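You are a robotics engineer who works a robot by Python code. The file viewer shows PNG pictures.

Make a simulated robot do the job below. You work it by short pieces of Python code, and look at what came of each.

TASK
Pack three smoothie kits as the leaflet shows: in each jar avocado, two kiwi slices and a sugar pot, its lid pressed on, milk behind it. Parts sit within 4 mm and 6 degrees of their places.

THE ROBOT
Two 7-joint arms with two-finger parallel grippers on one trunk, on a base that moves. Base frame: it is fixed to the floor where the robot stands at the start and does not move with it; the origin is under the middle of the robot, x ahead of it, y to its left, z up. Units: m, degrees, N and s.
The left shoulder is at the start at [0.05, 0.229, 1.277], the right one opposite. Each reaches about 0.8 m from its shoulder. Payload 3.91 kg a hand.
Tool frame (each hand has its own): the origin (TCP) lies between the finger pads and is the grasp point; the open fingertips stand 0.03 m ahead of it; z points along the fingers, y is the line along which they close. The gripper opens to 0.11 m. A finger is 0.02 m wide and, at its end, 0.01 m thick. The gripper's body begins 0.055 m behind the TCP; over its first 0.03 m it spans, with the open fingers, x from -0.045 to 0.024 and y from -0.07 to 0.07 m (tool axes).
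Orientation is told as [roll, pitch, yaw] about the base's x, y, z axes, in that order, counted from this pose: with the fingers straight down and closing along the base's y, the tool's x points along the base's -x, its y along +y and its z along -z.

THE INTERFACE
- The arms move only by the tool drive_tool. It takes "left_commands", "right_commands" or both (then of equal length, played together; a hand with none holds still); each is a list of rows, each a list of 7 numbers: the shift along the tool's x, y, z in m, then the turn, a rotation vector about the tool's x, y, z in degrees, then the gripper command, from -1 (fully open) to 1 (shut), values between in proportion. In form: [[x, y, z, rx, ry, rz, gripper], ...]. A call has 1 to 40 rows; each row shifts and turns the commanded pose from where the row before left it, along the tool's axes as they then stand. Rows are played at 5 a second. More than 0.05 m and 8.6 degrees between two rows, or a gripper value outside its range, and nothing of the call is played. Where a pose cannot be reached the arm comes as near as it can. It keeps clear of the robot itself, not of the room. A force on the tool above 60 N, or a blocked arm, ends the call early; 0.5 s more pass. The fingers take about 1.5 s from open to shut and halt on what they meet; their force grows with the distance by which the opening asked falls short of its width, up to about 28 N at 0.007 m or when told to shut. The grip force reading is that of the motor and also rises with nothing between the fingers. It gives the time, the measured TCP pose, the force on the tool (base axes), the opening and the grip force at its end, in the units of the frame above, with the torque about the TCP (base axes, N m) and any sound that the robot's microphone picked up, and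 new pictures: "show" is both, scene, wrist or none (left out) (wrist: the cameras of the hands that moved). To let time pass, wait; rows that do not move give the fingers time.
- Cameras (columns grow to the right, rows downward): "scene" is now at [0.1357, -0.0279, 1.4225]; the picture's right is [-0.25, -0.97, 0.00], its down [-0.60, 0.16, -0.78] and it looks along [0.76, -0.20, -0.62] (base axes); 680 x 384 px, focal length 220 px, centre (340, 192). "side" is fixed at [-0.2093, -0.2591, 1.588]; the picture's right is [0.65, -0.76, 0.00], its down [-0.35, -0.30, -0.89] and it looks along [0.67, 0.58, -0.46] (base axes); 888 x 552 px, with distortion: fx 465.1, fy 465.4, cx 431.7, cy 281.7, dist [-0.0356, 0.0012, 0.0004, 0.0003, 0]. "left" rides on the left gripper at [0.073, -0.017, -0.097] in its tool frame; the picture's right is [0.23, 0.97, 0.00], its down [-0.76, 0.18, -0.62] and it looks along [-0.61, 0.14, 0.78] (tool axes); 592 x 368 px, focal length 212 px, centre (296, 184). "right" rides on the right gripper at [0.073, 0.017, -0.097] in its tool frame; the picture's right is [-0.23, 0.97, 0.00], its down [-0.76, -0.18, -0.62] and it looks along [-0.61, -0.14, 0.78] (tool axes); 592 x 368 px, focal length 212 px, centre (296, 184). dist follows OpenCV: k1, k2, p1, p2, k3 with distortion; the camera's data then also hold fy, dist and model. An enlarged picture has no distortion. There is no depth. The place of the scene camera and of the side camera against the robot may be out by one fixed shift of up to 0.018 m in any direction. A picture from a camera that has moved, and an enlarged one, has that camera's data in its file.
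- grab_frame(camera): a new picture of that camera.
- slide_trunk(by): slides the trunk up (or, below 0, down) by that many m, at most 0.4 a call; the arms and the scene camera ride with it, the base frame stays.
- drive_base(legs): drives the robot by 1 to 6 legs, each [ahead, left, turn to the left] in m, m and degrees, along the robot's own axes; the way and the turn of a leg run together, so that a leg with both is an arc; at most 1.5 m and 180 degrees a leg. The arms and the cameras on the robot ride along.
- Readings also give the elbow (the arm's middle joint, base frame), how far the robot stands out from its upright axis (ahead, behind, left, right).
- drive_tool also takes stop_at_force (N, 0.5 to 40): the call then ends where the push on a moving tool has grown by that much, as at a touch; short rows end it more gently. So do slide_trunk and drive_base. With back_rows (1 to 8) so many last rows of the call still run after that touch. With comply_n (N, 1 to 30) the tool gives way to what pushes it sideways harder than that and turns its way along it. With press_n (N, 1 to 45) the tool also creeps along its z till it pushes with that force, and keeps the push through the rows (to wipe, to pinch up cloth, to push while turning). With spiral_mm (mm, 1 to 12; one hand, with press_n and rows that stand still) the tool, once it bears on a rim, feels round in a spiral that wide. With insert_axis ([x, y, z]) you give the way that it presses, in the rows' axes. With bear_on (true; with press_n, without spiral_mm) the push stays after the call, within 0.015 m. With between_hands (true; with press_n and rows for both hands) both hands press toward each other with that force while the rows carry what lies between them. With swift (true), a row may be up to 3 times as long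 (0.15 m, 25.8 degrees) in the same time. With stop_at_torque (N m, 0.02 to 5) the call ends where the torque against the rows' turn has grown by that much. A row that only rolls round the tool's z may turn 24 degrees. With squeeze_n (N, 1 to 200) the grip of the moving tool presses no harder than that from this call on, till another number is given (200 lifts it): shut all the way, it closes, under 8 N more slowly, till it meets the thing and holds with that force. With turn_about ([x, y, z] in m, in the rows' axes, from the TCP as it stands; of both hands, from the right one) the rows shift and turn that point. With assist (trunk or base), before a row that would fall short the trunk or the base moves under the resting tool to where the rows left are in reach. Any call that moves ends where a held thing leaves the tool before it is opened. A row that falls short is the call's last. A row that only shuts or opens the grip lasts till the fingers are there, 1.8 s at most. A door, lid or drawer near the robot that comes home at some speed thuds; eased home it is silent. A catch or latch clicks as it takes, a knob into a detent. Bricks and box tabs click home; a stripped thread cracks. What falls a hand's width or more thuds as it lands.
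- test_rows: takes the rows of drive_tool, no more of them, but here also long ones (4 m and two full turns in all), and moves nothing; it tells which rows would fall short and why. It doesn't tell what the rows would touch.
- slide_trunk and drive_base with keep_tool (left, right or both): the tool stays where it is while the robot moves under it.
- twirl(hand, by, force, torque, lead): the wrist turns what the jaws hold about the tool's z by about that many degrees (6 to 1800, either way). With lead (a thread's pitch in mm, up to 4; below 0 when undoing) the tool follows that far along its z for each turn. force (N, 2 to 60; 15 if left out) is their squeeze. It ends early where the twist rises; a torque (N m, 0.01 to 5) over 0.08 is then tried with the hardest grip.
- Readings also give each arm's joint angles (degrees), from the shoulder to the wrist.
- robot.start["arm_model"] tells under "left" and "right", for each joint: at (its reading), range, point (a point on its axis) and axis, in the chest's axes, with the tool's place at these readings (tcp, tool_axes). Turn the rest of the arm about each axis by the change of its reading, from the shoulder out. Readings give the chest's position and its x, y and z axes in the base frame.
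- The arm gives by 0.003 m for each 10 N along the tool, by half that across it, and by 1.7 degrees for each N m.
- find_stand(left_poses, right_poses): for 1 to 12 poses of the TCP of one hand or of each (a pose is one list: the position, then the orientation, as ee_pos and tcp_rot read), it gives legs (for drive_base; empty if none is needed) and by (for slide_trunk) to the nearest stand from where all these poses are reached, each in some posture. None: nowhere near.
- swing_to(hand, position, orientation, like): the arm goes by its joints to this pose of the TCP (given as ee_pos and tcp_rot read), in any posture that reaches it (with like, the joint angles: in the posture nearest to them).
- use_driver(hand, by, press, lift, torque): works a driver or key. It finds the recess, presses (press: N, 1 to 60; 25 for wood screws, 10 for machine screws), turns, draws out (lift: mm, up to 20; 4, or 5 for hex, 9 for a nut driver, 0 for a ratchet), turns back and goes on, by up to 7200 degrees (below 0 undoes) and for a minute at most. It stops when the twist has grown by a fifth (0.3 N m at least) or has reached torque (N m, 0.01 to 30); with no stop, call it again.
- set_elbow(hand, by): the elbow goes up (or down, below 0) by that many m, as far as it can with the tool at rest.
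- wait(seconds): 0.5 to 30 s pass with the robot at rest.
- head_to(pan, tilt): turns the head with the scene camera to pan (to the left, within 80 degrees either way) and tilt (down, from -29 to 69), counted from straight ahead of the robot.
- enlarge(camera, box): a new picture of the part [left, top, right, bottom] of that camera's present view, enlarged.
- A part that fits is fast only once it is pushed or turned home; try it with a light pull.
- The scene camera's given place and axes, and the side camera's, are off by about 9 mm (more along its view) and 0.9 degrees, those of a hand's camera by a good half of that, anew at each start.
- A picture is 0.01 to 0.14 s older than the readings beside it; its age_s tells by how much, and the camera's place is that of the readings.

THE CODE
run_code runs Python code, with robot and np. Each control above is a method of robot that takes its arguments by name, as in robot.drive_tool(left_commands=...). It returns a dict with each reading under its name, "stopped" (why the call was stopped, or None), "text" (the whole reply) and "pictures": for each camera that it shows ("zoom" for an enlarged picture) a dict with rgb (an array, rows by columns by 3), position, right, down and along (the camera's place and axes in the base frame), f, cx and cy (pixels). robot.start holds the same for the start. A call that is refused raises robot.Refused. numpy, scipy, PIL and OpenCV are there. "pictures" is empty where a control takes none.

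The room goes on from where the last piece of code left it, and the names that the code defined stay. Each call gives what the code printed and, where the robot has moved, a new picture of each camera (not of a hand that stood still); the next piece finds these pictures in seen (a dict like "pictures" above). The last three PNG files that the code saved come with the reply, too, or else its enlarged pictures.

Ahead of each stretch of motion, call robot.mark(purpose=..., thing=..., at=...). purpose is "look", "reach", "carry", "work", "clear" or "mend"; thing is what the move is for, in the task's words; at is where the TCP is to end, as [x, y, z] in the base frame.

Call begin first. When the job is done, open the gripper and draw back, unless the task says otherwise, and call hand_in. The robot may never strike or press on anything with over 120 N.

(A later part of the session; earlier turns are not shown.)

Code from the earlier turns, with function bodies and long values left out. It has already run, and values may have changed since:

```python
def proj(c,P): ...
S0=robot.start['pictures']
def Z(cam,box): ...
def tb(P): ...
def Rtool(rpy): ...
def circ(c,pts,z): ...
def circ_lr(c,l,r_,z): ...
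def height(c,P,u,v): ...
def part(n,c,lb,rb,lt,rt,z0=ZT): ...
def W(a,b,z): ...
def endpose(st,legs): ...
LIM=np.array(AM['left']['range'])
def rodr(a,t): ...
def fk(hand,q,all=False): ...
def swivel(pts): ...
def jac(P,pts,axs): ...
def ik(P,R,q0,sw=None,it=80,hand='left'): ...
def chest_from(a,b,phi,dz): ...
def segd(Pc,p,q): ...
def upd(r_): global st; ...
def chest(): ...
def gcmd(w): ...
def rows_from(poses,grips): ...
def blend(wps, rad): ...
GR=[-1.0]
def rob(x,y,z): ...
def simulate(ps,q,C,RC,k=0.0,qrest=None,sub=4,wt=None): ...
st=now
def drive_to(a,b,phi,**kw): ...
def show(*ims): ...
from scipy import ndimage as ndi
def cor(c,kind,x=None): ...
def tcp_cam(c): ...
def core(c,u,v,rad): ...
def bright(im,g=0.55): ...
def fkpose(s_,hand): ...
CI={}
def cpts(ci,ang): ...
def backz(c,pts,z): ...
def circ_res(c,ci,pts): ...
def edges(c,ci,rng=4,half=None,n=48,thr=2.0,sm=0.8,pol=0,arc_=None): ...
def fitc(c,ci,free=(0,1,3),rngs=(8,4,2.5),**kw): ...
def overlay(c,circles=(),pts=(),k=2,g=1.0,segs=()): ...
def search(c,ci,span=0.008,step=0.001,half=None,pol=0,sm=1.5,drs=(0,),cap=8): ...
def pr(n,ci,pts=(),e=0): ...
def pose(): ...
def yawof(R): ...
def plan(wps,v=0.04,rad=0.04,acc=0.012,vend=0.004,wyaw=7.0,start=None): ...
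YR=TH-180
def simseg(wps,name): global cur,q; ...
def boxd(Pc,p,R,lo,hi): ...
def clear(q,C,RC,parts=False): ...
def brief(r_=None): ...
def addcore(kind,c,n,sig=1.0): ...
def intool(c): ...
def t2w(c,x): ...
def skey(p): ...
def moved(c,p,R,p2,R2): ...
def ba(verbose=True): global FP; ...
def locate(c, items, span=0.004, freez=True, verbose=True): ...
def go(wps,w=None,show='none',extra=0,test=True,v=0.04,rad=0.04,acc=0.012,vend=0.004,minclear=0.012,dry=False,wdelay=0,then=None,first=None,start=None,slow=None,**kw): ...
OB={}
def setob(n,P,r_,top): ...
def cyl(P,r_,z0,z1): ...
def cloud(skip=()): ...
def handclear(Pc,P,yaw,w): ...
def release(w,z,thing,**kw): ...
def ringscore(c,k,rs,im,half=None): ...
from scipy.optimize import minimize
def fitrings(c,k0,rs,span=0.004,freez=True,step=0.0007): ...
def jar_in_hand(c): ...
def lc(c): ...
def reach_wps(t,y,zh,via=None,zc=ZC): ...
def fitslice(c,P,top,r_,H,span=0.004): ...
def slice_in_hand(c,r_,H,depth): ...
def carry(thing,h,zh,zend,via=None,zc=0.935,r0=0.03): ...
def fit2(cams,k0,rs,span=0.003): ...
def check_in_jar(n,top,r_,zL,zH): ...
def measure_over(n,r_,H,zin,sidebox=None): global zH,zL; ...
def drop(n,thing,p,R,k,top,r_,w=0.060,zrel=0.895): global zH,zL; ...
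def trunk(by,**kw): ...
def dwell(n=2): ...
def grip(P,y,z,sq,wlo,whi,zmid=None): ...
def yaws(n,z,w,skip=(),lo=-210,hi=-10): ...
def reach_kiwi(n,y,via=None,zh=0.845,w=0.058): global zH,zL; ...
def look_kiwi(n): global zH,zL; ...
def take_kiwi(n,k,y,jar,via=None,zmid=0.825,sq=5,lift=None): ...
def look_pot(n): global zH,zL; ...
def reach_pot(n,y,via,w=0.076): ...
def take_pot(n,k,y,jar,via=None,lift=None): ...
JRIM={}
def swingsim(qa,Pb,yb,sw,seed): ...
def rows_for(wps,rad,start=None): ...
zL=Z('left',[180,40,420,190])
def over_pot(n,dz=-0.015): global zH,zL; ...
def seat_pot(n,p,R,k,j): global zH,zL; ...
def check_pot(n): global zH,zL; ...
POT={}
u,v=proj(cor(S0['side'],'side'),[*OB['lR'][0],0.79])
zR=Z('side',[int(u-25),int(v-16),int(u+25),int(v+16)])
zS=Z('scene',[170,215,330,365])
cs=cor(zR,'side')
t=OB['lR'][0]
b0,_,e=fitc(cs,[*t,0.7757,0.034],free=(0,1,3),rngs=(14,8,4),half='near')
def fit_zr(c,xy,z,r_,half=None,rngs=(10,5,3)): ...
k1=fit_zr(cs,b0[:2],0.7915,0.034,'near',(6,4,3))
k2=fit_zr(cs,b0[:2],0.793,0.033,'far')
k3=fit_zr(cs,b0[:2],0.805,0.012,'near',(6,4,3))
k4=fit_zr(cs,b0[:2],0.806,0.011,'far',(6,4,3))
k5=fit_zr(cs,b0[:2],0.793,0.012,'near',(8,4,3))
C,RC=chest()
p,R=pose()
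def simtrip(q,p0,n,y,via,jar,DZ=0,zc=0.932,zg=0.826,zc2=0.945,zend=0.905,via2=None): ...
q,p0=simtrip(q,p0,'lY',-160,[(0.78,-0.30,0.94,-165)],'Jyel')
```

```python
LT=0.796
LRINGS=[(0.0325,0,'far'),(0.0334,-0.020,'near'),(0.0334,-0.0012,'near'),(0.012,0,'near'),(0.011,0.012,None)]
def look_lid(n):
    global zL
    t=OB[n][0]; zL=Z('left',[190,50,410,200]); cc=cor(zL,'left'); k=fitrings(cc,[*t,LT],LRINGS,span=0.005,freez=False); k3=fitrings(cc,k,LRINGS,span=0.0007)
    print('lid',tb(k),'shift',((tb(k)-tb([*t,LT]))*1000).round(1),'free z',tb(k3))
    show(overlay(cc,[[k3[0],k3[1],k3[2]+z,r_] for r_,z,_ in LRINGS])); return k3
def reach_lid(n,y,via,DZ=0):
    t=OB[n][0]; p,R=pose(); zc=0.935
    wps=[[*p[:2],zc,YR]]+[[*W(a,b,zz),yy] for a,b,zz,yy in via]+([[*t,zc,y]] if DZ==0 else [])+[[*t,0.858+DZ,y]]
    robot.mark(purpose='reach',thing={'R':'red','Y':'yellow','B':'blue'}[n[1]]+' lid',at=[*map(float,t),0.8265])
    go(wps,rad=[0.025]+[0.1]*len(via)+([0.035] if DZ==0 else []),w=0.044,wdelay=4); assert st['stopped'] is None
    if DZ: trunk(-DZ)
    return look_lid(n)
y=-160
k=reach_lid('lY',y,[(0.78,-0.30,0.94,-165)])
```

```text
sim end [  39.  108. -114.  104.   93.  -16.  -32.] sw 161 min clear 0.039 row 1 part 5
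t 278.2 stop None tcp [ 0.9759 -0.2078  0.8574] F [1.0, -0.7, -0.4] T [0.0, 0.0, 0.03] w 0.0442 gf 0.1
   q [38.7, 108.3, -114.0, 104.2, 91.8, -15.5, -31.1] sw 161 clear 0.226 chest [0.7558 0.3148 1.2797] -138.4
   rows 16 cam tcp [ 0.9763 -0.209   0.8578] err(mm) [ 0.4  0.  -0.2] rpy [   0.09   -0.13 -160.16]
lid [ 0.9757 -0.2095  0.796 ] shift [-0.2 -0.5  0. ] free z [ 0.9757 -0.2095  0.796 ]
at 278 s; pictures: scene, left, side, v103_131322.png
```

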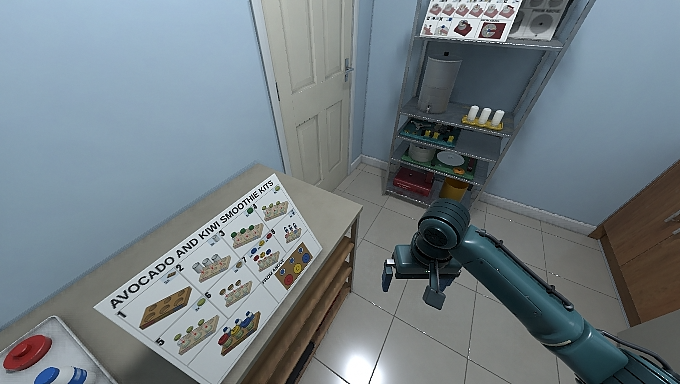

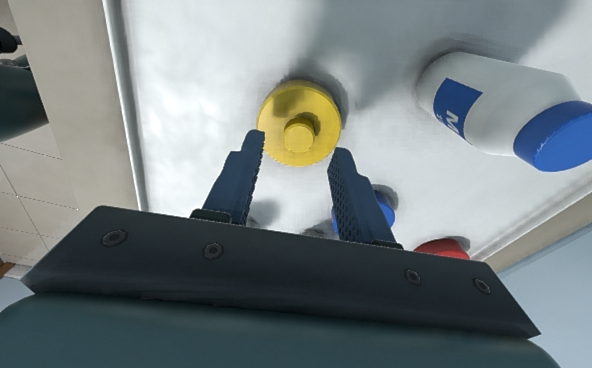

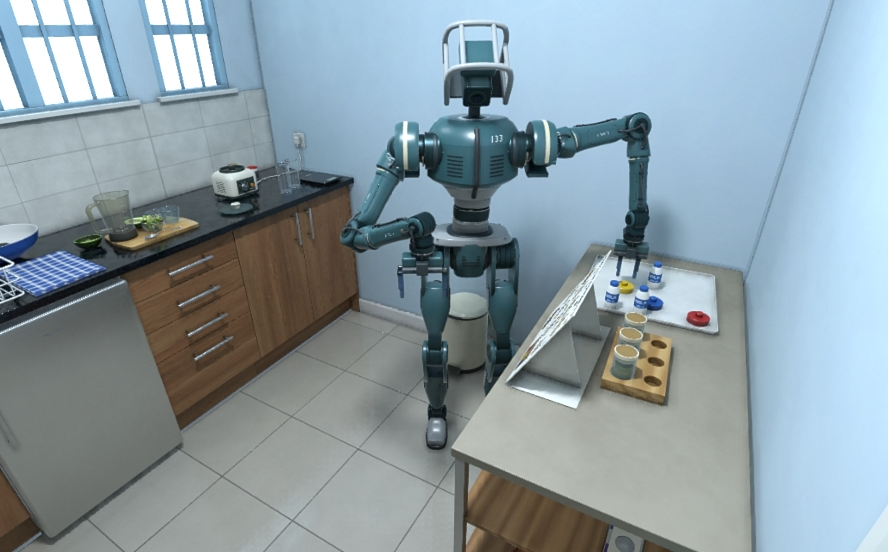

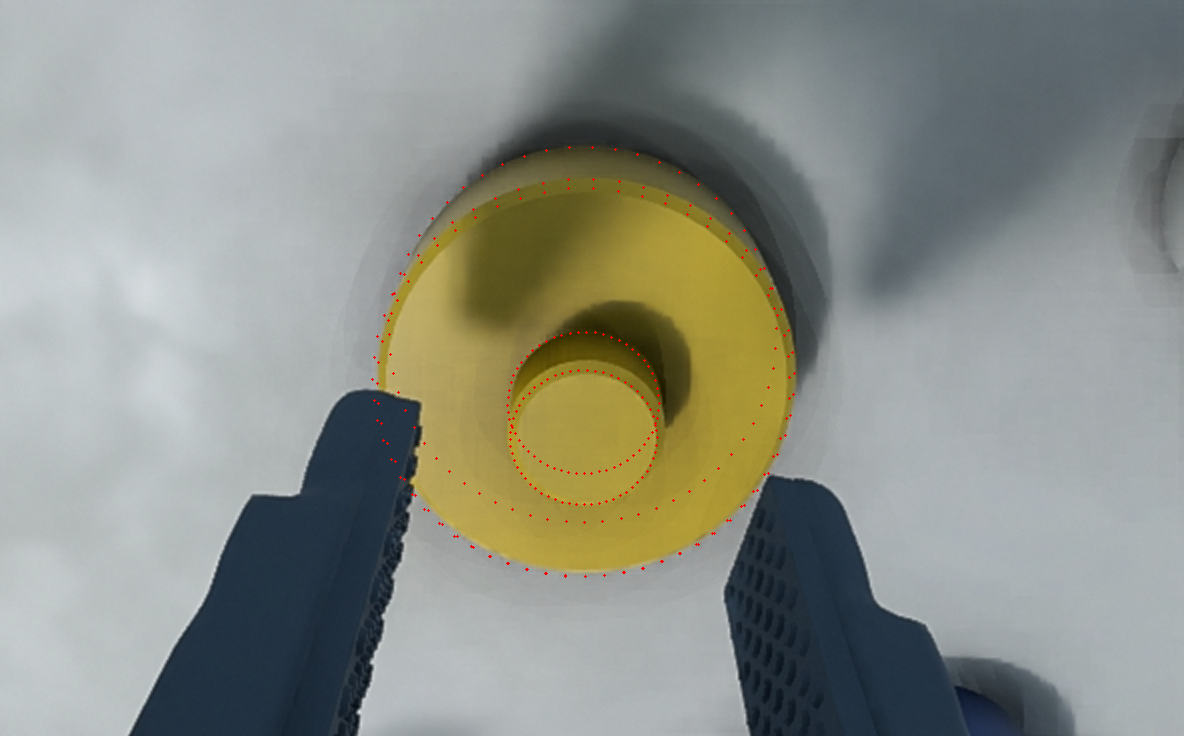

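```python
u,v=proj(cor(S0['side'],'side'),[*OB['lY'][0],0.79]); zH=Z('side',[int(u-20),int(v-13),int(u+20),int(v+13)])
cl=cor(zL,'left'); cs=cor(zH,'side')
def lrings(Ro,ch,H,Rk,Hk): return [(Ro-ch,0,'near'),(Ro-ch*0.5,-ch*0.5,'far'),(Ro,-H,'near'),(Ro,-ch,'near'),(Rk,0,'near'),(Rk-ch,Hk,None),(Rk,Hk-ch,'near')]
iml=ndi.gaussian_filter(cl['rgb'].astype(float),(0.9,0.9,0)); ims=ndi.gaussian_filter(cs['rgb'].astype(float),(1.5,1.5,0))
def f(x):
    x=x/1000; rs=lrings(*x[3:8]); return -(ringscore(cl,k+x[:3],rs,iml)+0.7*ringscore(cs,k+x[:3]+np.r_[x[8:10],0],rs,ims))
best=None
for tr in range(8):
    x0=np.array([0,0,0,33.0,1.5,20,12,12,0,0])+np.random.randn(10)*0.4*(tr>0)
    s=minimize(f,x0,method='Nelder-Mead',options=dict(initial_simplex=np.vstack([x0,x0+0.5*np.eye(10)]),xatol=0.03,fatol=0.02,maxfev=900))
    print(s.x.round(1),round(s.fun,1))
    if best is None or s.fun<best.fun: best=s
x=best.x/1000; LRINGS=lrings(*x[3:8]); kk=k+x[:3]; print(tb(kk))
cir=[[kk[0],kk[1],kk[2]+z,r_] for r_,z,_ in LRINGS]
show(overlay(cl,cir),overlay(cs,cir,k=1))
```

```text
[-0.6 -0.6 -1.6 33.8  1.6 20.7 12.2 12.9  0.4  0.4] -1174.6
[-0.4 -0.1 -1.7 33.5  0.7 20.7 12.2 11.9 -0.4 -0.3] -1113.1
[-0.4 -0.7 -1.3 33.8  1.5 20.4 12.1 12.8 -0.3  0.3] -1177.0
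[ 0.1 -0.6 -0.1 33.6  1.5 20.1 12.1 11.   0.5  1.1] -1077.9
[-0.3 -0.5 -1.  33.6  1.5 21.2 12.  12.9 -1.2 -0.1] -1176.2
[-0.4 -0.2  0.  32.7  1.3 19.7 12.1 11.6 -1.   0.1] -1016.1
[-0.3 -0.5 -1.1 33.6  1.5 21.1 12.  12.9 -1.1 -0.1] -1176.2
[-0.4 -0.7 -1.3 33.8  1.6 19.9 12.1 12.9 -0.4  0.3] -1176.2
[ 0.9751 -0.2101  0.7947]
at 278 s; pictures: v103_915803.png, v103_272629.png
```

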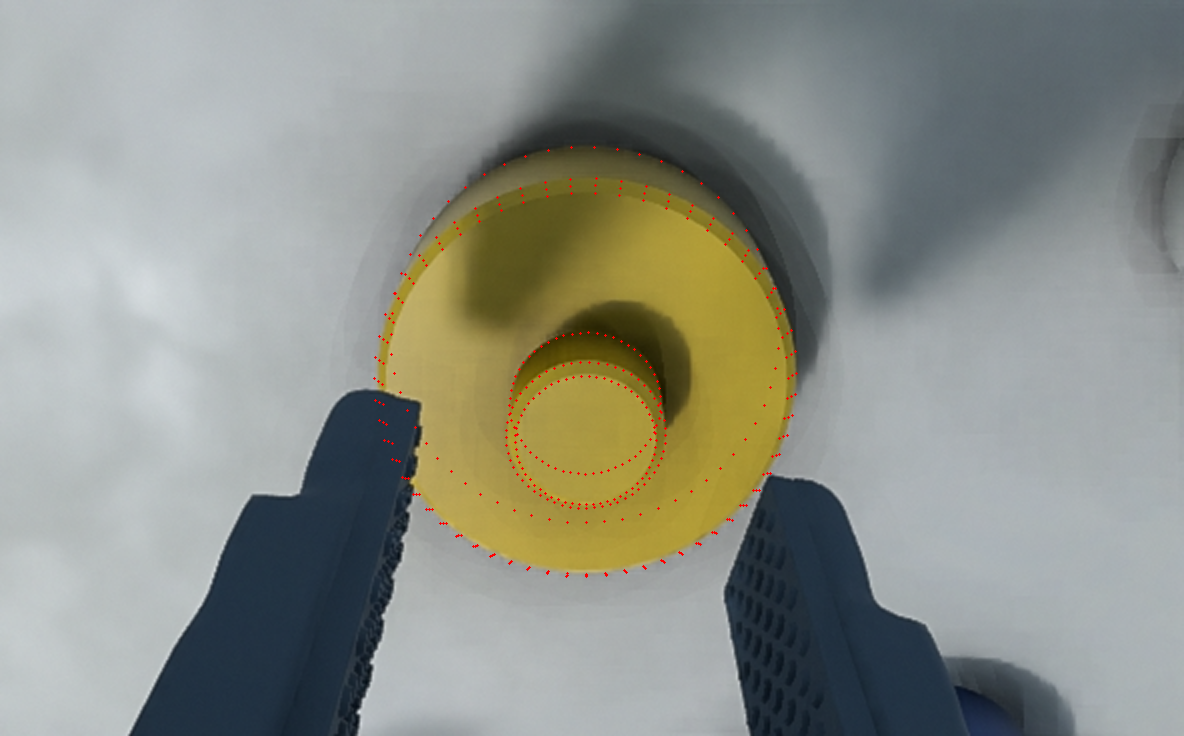

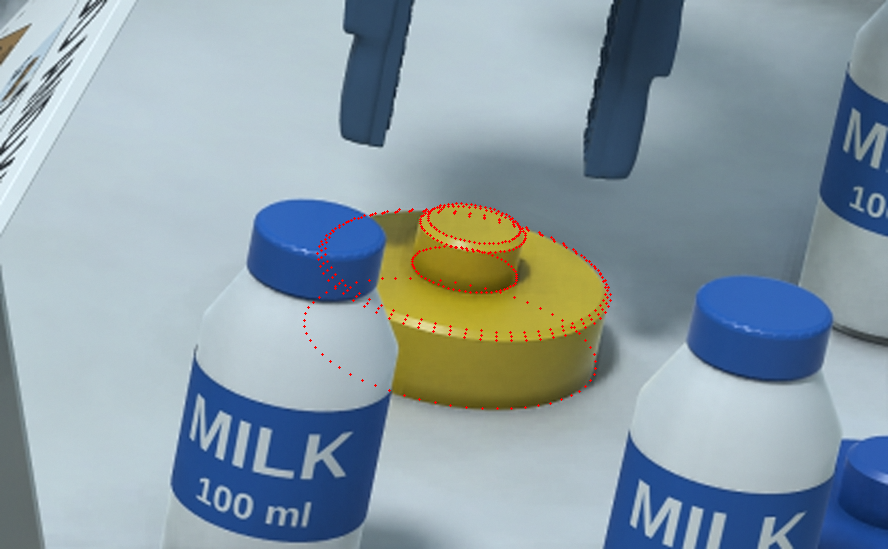

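```python
LRINGS=[(0.032,0,None),(0.0335,-0.020,'near'),(0.0335,-0.0015,'near'),(0.012,0,'near'),(0.0105,0.0122,None),(0.012,0.0107,'near')]
k=fitrings(cl,kk,LRINGS,span=0.0007); print(tb(k))
def take_lid(n,k,y,jar,via,DZ=0):
    nm={'R':'red','Y':'yellow','B':'blue'}[n[1]]+' lid'
    grip(k,y,k[2]+0.0303,200,0.020,0.026,zmid=0.842); del OB[n]; h=POT[jar]
    robot.mark(purpose='carry',thing=nm,at=[float(h[0]),float(h[1]),0.905])
    p,R=pose(); zc=0.955
    go([[*p[:2],zc,y]]+[[*W(a,b,zc),yy] for a,b,yy in via]+[[*h[:2],zc,YR],[*h[:2],0.932,YR]],rad=[0.025]+[0.1]*len(via)+[0.02]); assert st['stopped'] is None
def over_lid(n):
    global zL,zH
    u,v=proj(cor(S0['side'],'side'),[*CI[n][:2],0.88]); zL=Z('left',[190,40,410,210]); zH=Z('side',[int(u-37),int(v-28),int(u+37),int(v+24)])
    p,R=locate(zL,[(CI['M'+n[1:]],dict(pol=1))])
    cl=moved(cor(zL,'left'),*tcp_cam(zL),p,R); cs=cor(zH,'side')
    k=fit2([cl,cs],p+[0,0,-0.0303],LRINGS,0.0015); print('lid top',tb(k),'in hand',((tb(k)-tb(p))*1000).round(1),'from pot',((tb(k)-tb(POT[n]))*1000).round(1),'from rim',((tb(k)-tb(JRIM[n]))*1000).round(1))
    cir=[[k[0],k[1],k[2]+z,r_] for r_,z,_ in LRINGS[:2]+LRINGS[4:5]]+[[*POT[n],0.03]]
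    show(overlay(cl,cir,g=0.8),overlay(cs,cir,k=1)); return p,R,k
take_lid('lY',k,y,'Jyel',[(0.78,-0.30,-165)])
p,R,k=over_lid('Jyel')
```

```text
[ 0.9755 -0.2101  0.7948]
sim end [  38.  101. -117.   99.   92.  -12.  -29.] sw 165 min clear 0.225 row 0 part 3
t 280.1 stop None tcp [ 0.9756 -0.2093  0.8257] F [-0.6, 0.4, -0.3] T [-0.03, 0.0, 0.02] w 0.0227 gf 27.7
   q [37.6, 101.7, -116.7, 99.3, 90.8, -11.3, -27.3] sw 165 clear 0.226 chest [0.7558 0.3149 1.2797] -138.4
   rows 6 cam tcp [ 0.9755 -0.21    0.8261] err(mm) [0.  0.1 1. ] rpy [   0.06   -0.12 -159.76]
held 0.0227 28.0
sim end [ 56.  55. -66.  74.  73. -80. -14.] sw 82 min clear 0.039 row 18 part 5
t 284.9 stop None tcp [ 0.5255 -0.2891  0.9314] F [0.2, 0.3, 0.3] T [0.01, -0.01, 0.04] w 0.0227 gf 27.6
   q [57.1, 55.4, -67.9, 74.5, 74.1, -79.9, -13.0] sw 84 clear 0.038 chest [0.7558 0.3145 1.277 ] -138.4
   rows 19 cam tcp [ 0.5257 -0.2896  0.9303] err(mm) [-0.2 -0.5 -1.7] rpy [  -0.1     0.03 -168.47]
   seen [ 0.3 -0.7  0. ] 47 0.13
   tcp [ 0.5254 -0.2889  0.9303] shift [-0.3  0.7  0. ]
lid top [ 0.5254 -0.2887  0.8993] in hand [  0.    0.2 -31. ] from pot [-0.5  0.4 26.8] from rim [-0.5  1.1 36.6]
at 285 s; pictures: scene, left, side, v106_425584.png, v106_575672.png
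```

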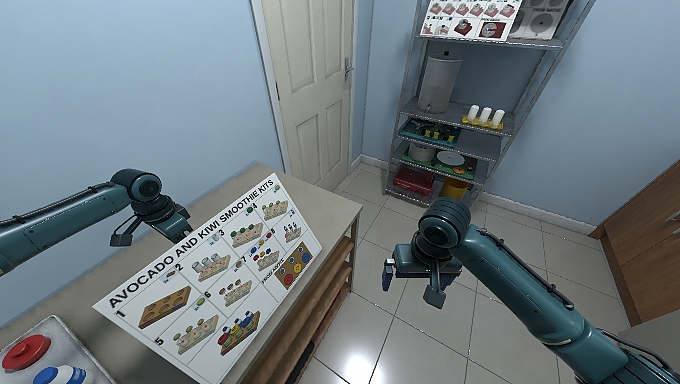

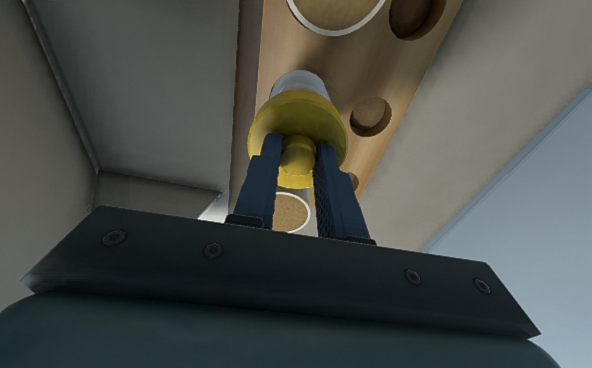

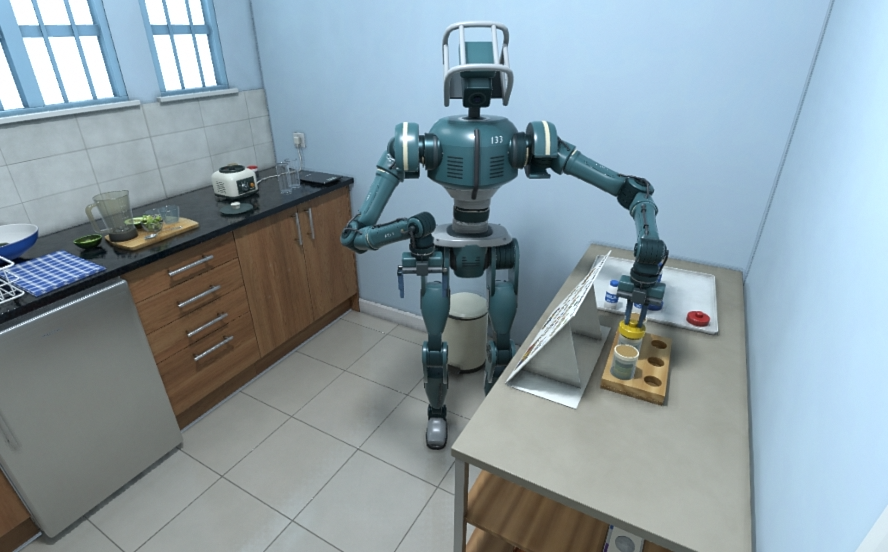

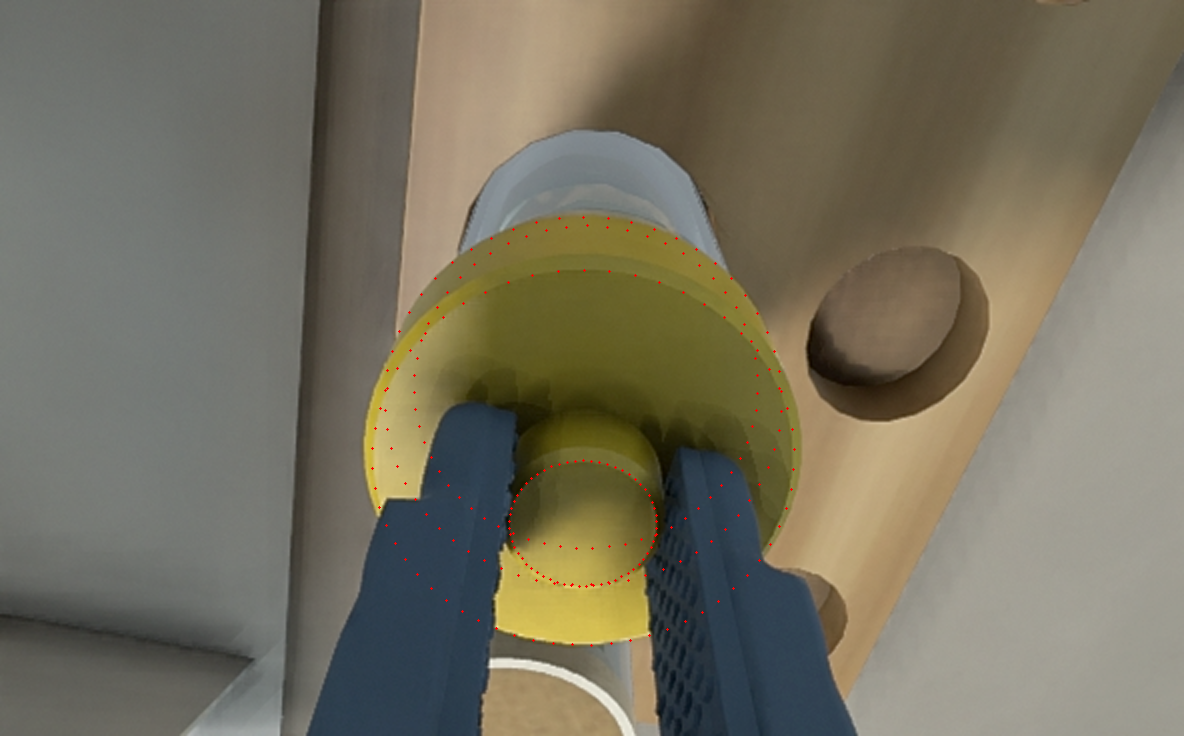

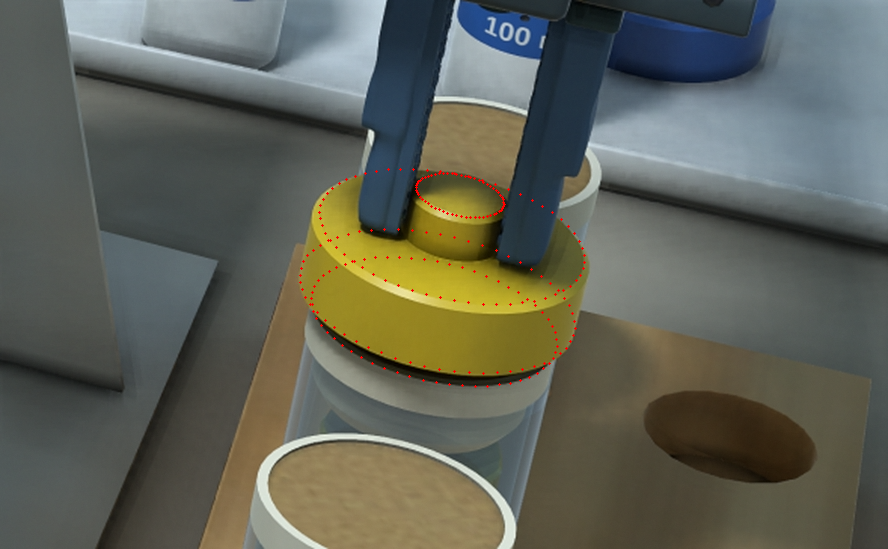

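```python
def view_lid(n,zexp=None):
    global zL,zH
    u,v=proj(cor(S0['side'],'side'),[*CI[n][:2],0.865]); zL=Z('left',[190,40,410,210]); zH=Z('side',[int(u-37),int(v-28),int(u+37),int(v+24)])
    p,R=locate(zL,[(CI['M'+n[1:]],dict(pol=1))],verbose=False)
    cl=moved(cor(zL,'left'),*tcp_cam(zL),p,R); cs=cor(zH,'side')
    k=fit2([cl,cs],p+[0,0,-0.0303] if zexp is None else [*POT[n][:2],zexp],LRINGS,0.0015); print('tcp',tb(p),'lid top',tb(k),'in hand',((tb(k)-tb(p))*1000).round(1),'from pot',((tb(k)-tb(POT[n]))*1000).round(1),'from rim',((tb(k)-tb(JRIM[n]))*1000).round(1))
    cir=[[k[0],k[1],k[2]+z,r_] for r_,z,_ in LRINGS[:2]+LRINGS[4:5]]
    show(overlay(cs,cir,k=1)); return p,R,k
def set_lid(n,p,R,k):
    c=(POT[n]*2+JRIM[n])/3; off=Rtool([0,0,YR])@(R.T@(k-p)); tgt=c[:2]-off[:2]
    go([[*tgt,p[2]-0.003,YR]],start=(p,R),v=0.004,acc=0.004,vend=0.004,slow=(0.9035,0.003),stop_at_force=5)
    return view_lid(n)
p,R,k=set_lid('Jyel',p,R,k)
```

```text
sim end [ 55.  54. -69.  71.  73. -76. -14.] sw 85 min clear 0.039 row 0 part 5
t 287.4 stop stopped in row 9 (left hand): the force on the tool changed by as much as was asked; the commanded pose now lies on the row's line, as far along as the tool got tcp [ 0.525  -0.2891  0.9076] F [-0.1, 0.5, 0.4] T [-0.05, 0.0, -0.03] w 0.0227 gf 27.7
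   q [55.2, 54.0, -68.2, 71.9, 73.3, -77.2, -14.4] sw 84 clear 0.043 chest [0.7558 0.3146 1.2769] -138.4
   >> heard: snap
   >> stopped in row 9 (left hand): the force on the tool changed by as much as was asked; the commanded pose now lies on the row's line, as far along as the tool got
   rows 9 cam tcp [ 0.5259 -0.2901  0.9078] err(mm) [ 0.  -0.7  4.3] rpy [  -0.06   -0.03 -169.01]
tcp [ 0.5262 -0.2899  0.9076] lid top [ 0.526  -0.2897  0.8763] in hand [ -0.2   0.2 -31.3] from pot [ 0.1 -0.6  3.8] from rim [ 0.1  0.1 13.6]
at 287 s; pictures: scene, left, side, v107_777258.png
```

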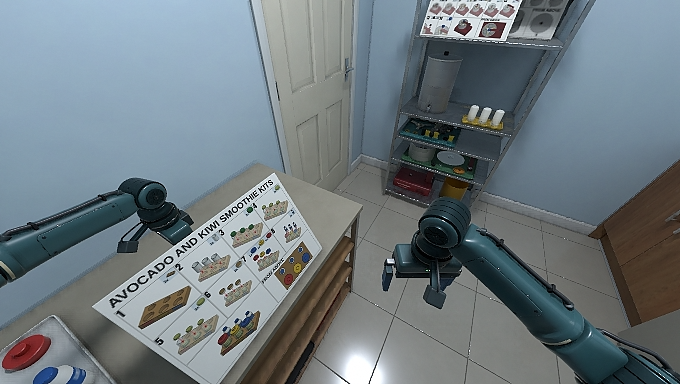

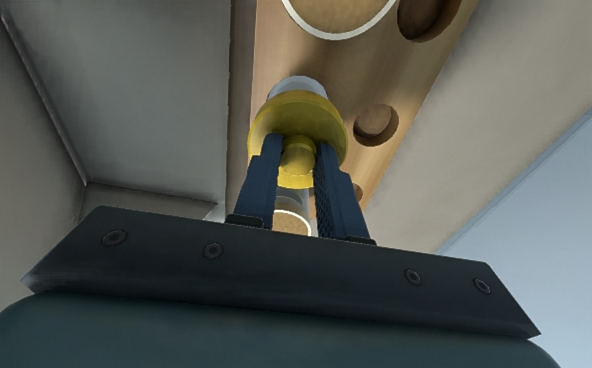

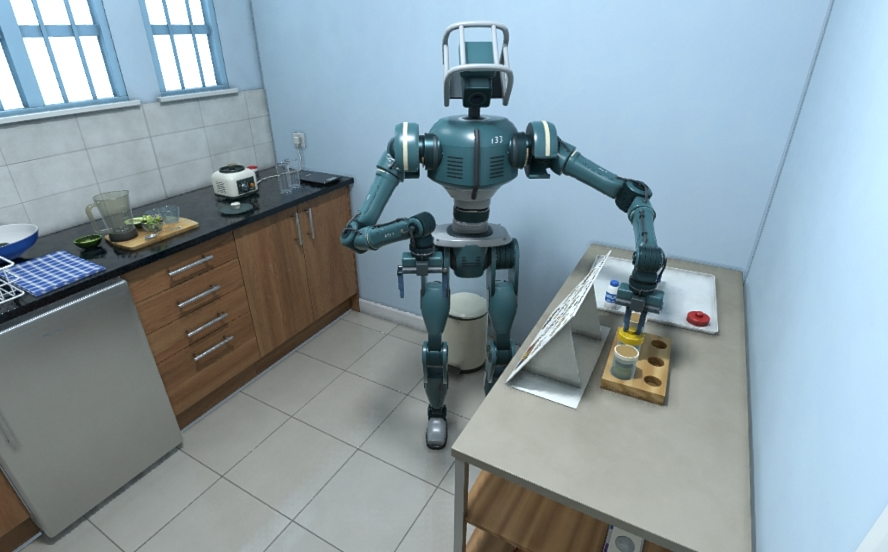

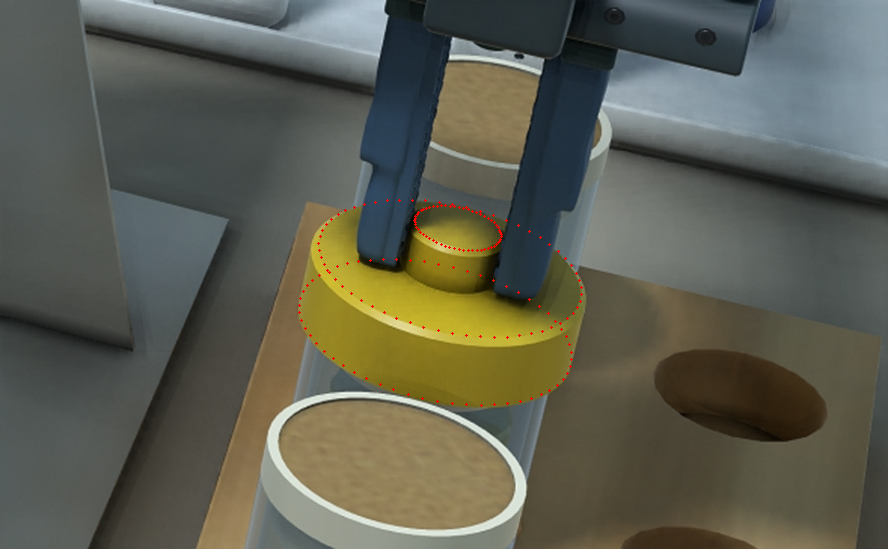

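```python
robot.mark(purpose='work',thing='yellow lid',at=[float(p[0]),float(p[1]),0.906])
r_=upd(robot.drive_tool(left_commands=[[0,0,0,0,0,0,GR[0]]]*4,press_n=18,show='none')); brief(r_)
p,R,k=view_lid('Jyel',0.876)
```

```text
t 288.6 stop None tcp [ 0.5248 -0.2889  0.9073] F [2.6, 1.1, 18.7] T [0.04, -0.1, -0.02] w 0.0227 gf 27.7
   q [55.0, 53.7, -68.0, 71.4, 73.1, -77.0, -14.7] sw 84 clear 0.043 chest [0.757  0.3154 1.2783] -138.4
tcp [ 0.5259 -0.2895  0.9069] lid top [ 0.5259 -0.2895  0.8761] in hand [  0.    0.  -30.8] from pot [ 0.  -0.4  3.6] from rim [ 0.   0.3 13.4]
at 289 s; pictures: scene, side, v108_419246.png
```

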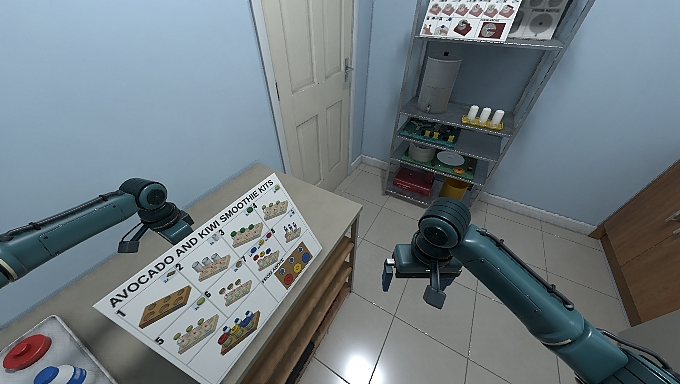

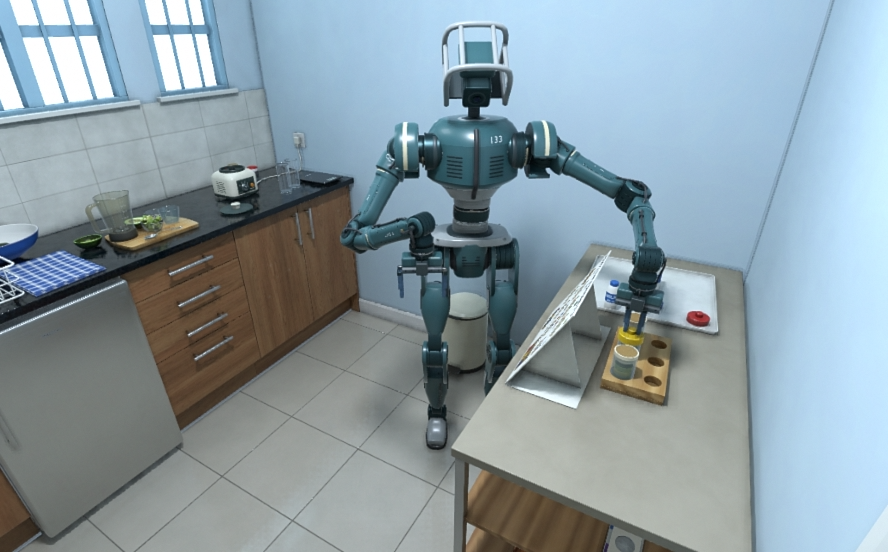

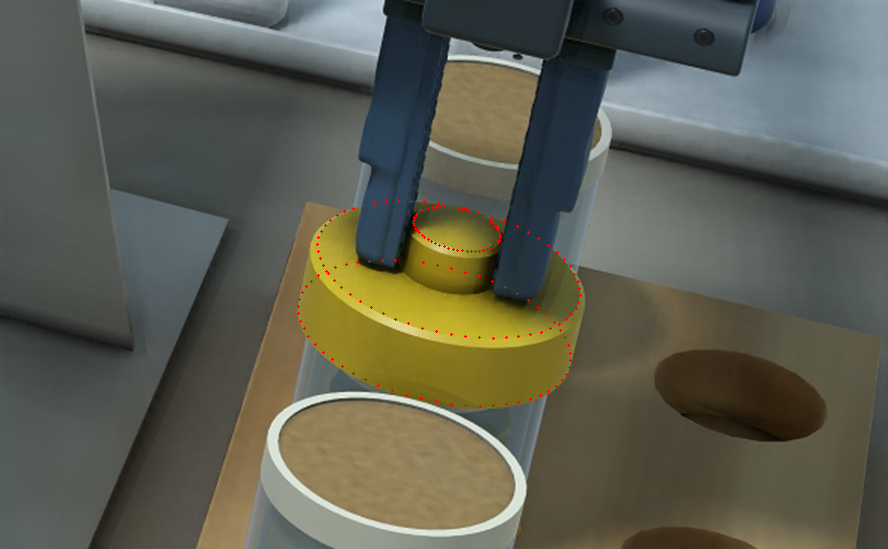

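```python
def boxes(n):
    u,v=proj(cor(S0['side'],'side'),[*CI[n][:2],0.84]); return [int(u-37),int(v-28),int(u+37),int(v+24)]
a0=Z('left',[230,50,370,140]); b0=Z('side',boxes('Jyel')); z0=pose()[0][2]
r_=upd(robot.drive_tool(left_commands=[[0,0,-0.002,0,0,0,GR[0]]]*2+[[0,0,0,0,0,0,GR[0]]]*2,show='none')); brief(r_)
print('rise',(pose()[0][2]-z0)*1000)
a1=Z('left',[230,50,370,140]); b1=Z('side',boxes('Jyel'))
show(np.hstack([a0['rgb'],a1['rgb']]),np.hstack([b0['rgb'],b1['rgb']]))
```

```text
t 289.5 stop None tcp [ 0.5245 -0.289   0.9074] F [0.7, 0.4, 10.7] T [0.03, -0.01, -0.02] w 0.0227 gf 27.7
   q [55.0, 53.8, -67.9, 71.7, 73.1, -77.1, -14.6] sw 84 clear 0.042 chest [0.756  0.3156 1.2779] -138.4
rise 0.018047024251455213
at 290 s; pictures: scene, side, v109_566455.png, v109_77681.png
```

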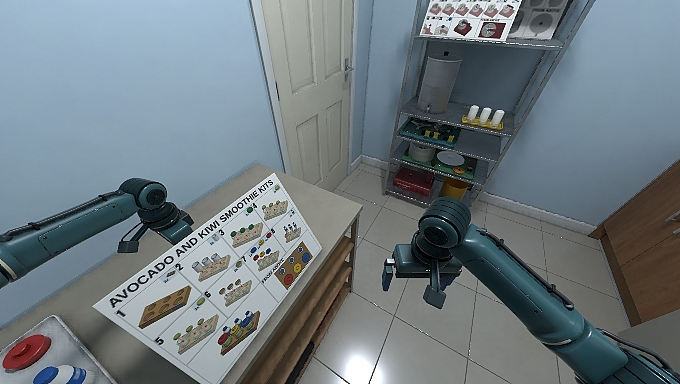

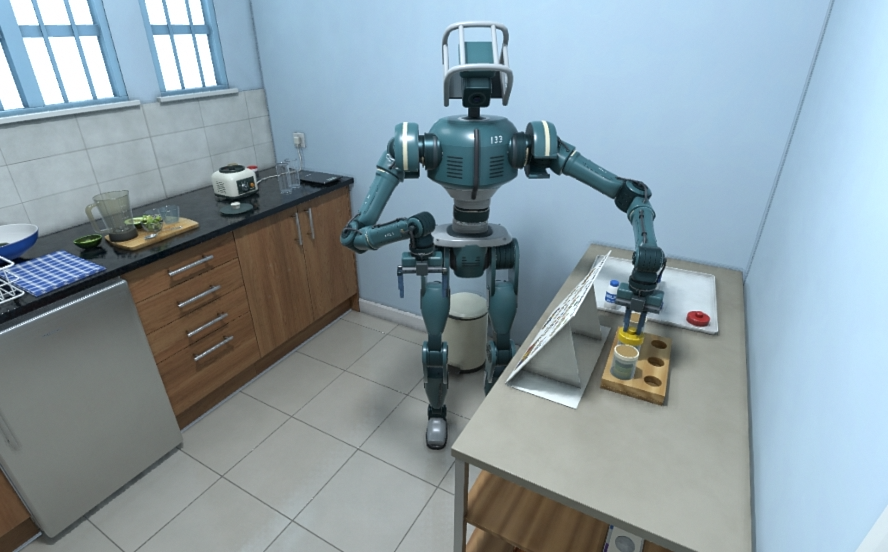

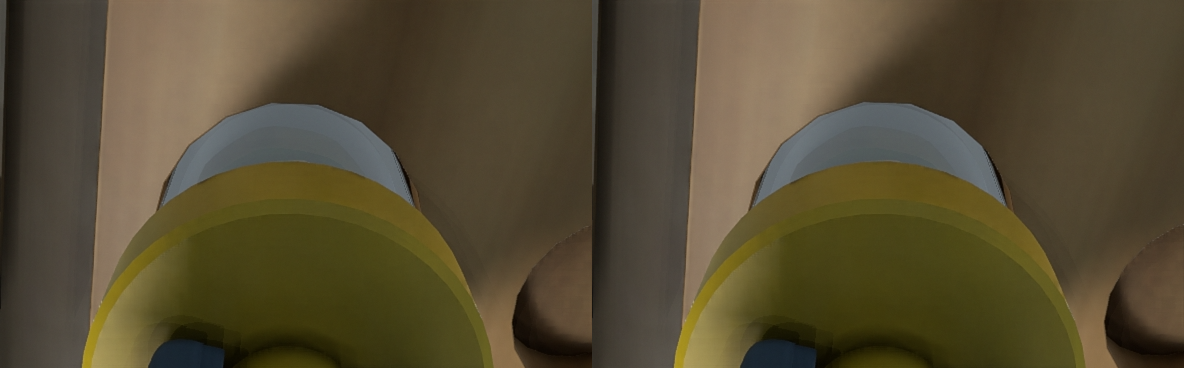

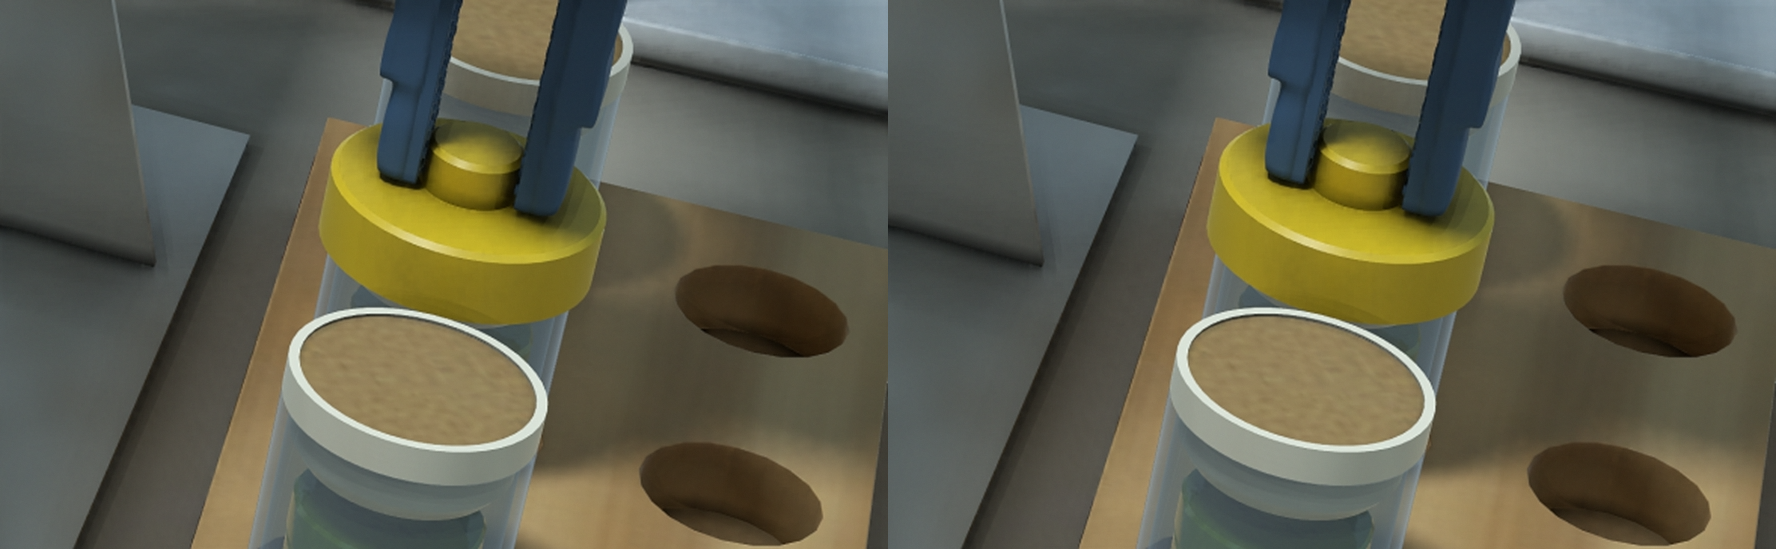

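```python
r_=upd(robot.drive_tool(left_commands=[[0,0,-0.0095/3,0,0,0,GR[0]]]*3+[[0,0,0,0,0,0,GR[0]]]*3,show='none')); brief(r_)
print('rise',(pose()[0][2]-z0)*1000)
a1=Z('left',[230,50,370,140]); b1=Z('side',boxes('Jyel'))
show(np.hstack([a0['rgb'],a1['rgb']]),np.hstack([bright(b0['rgb'],0.7)[200:420,250:650],bright(b1['rgb'],0.7)[200:420,250:650]]).repeat(2,0).repeat(2,1))
```

```text
t 290.8 stop None tcp [ 0.5262 -0.2878  0.9098] F [-0.7, 0.1, -2.1] T [-0.04, -0.03, 0.01] w 0.0227 gf 28.5
   q [55.1, 54.1, -67.7, 72.4, 73.2, -77.7, -14.3] sw 84 clear 0.041 chest [0.7565 0.3141 1.277 ] -138.4
rise 2.185779807325594
at 291 s; pictures: scene, side, v110_852731.png, v110_428245.png
```

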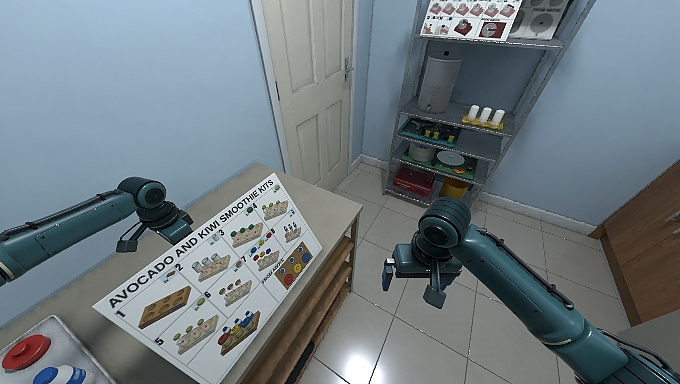

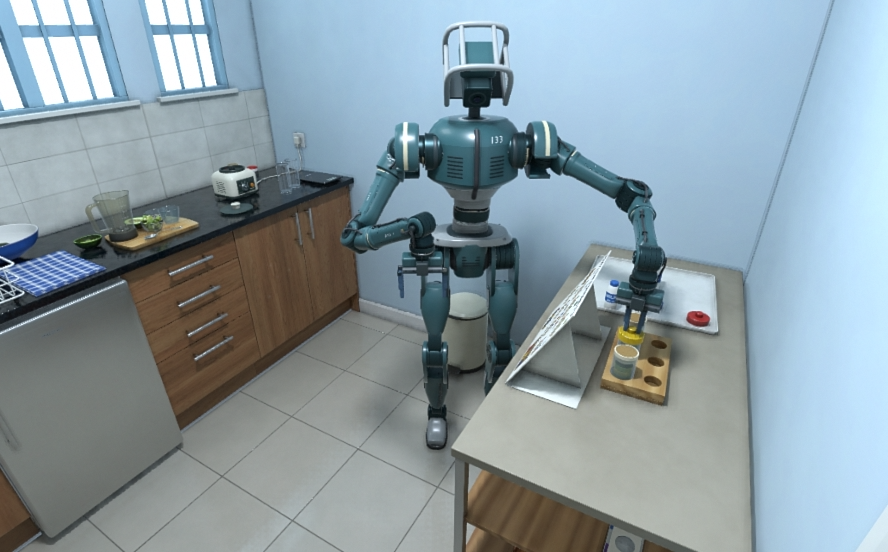

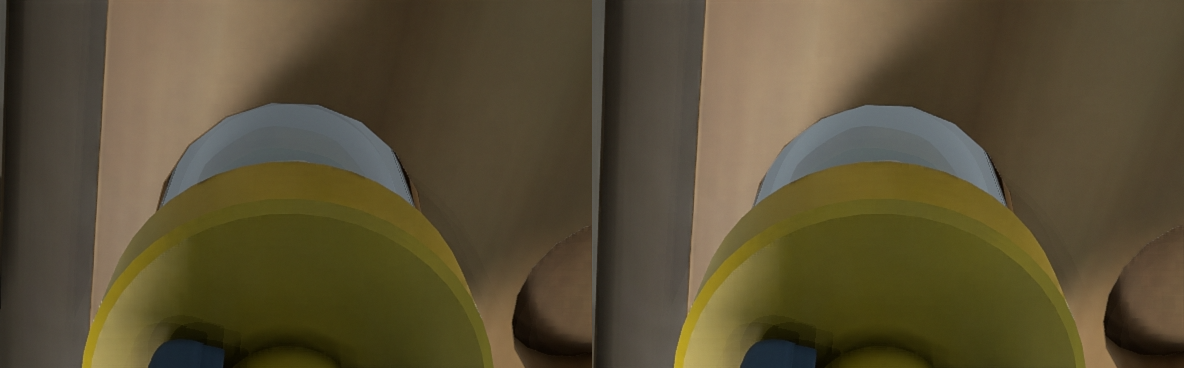

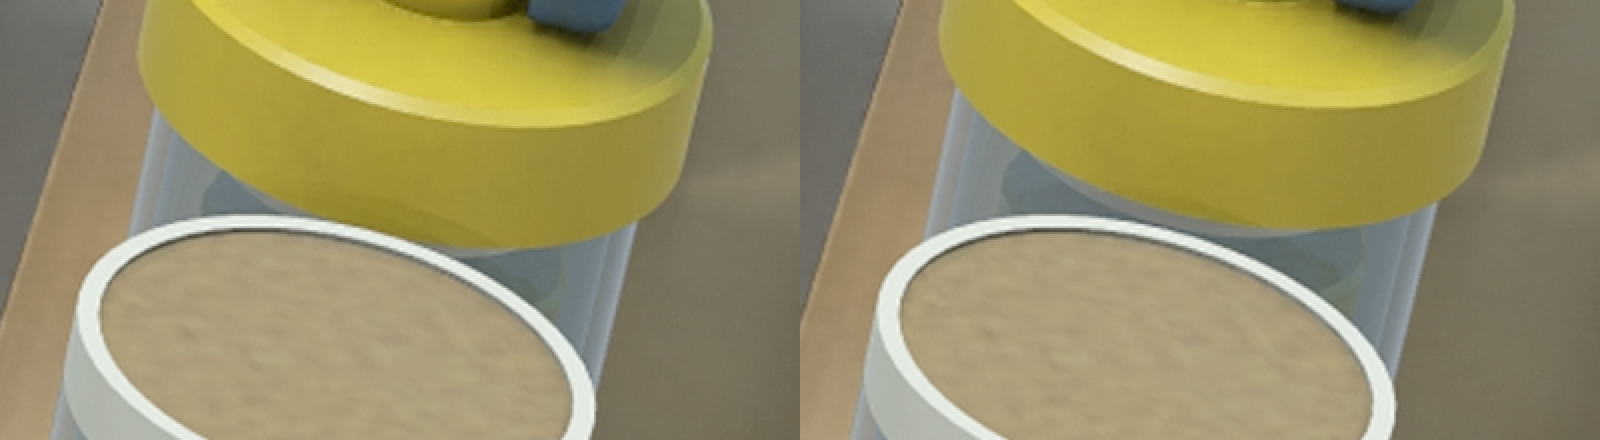

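```python
r_=upd(robot.drive_tool(left_commands=[[0,0,0.002,0,0,0,GR[0]]]*2,show='none')); brief(r_)
print('rise',(pose()[0][2]-z0)*1000)
release(0.044,0.94,'yellow lid')
LID={}
p,R,LID['Jyel']=view_lid('Jyel',0.876)
```

```text
t 291.4 stop None tcp [ 0.5257 -0.2895  0.9081] F [-0.1, -0.2, -0.8] T [0.03, 0.0, -0.04] w 0.0227 gf 27.9
   q [54.9, 53.9, -67.7, 71.9, 73.2, -77.4, -14.5] sw 84 clear 0.043 chest [0.7566 0.3141 1.277 ] -138.4
rise 0.42688425820092135
released 0.0436 [0.3, 0.6, -0.5] None []
tcp [ 0.5262 -0.2896  0.9075] lid top [ 0.5268 -0.289   0.8762] in hand [  0.6   0.6 -31.3] from pot [0.9 0.1 3.7] from rim [ 0.9  0.8 13.5]
at 292 s; pictures: scene, left, side, v112_160327.png
```

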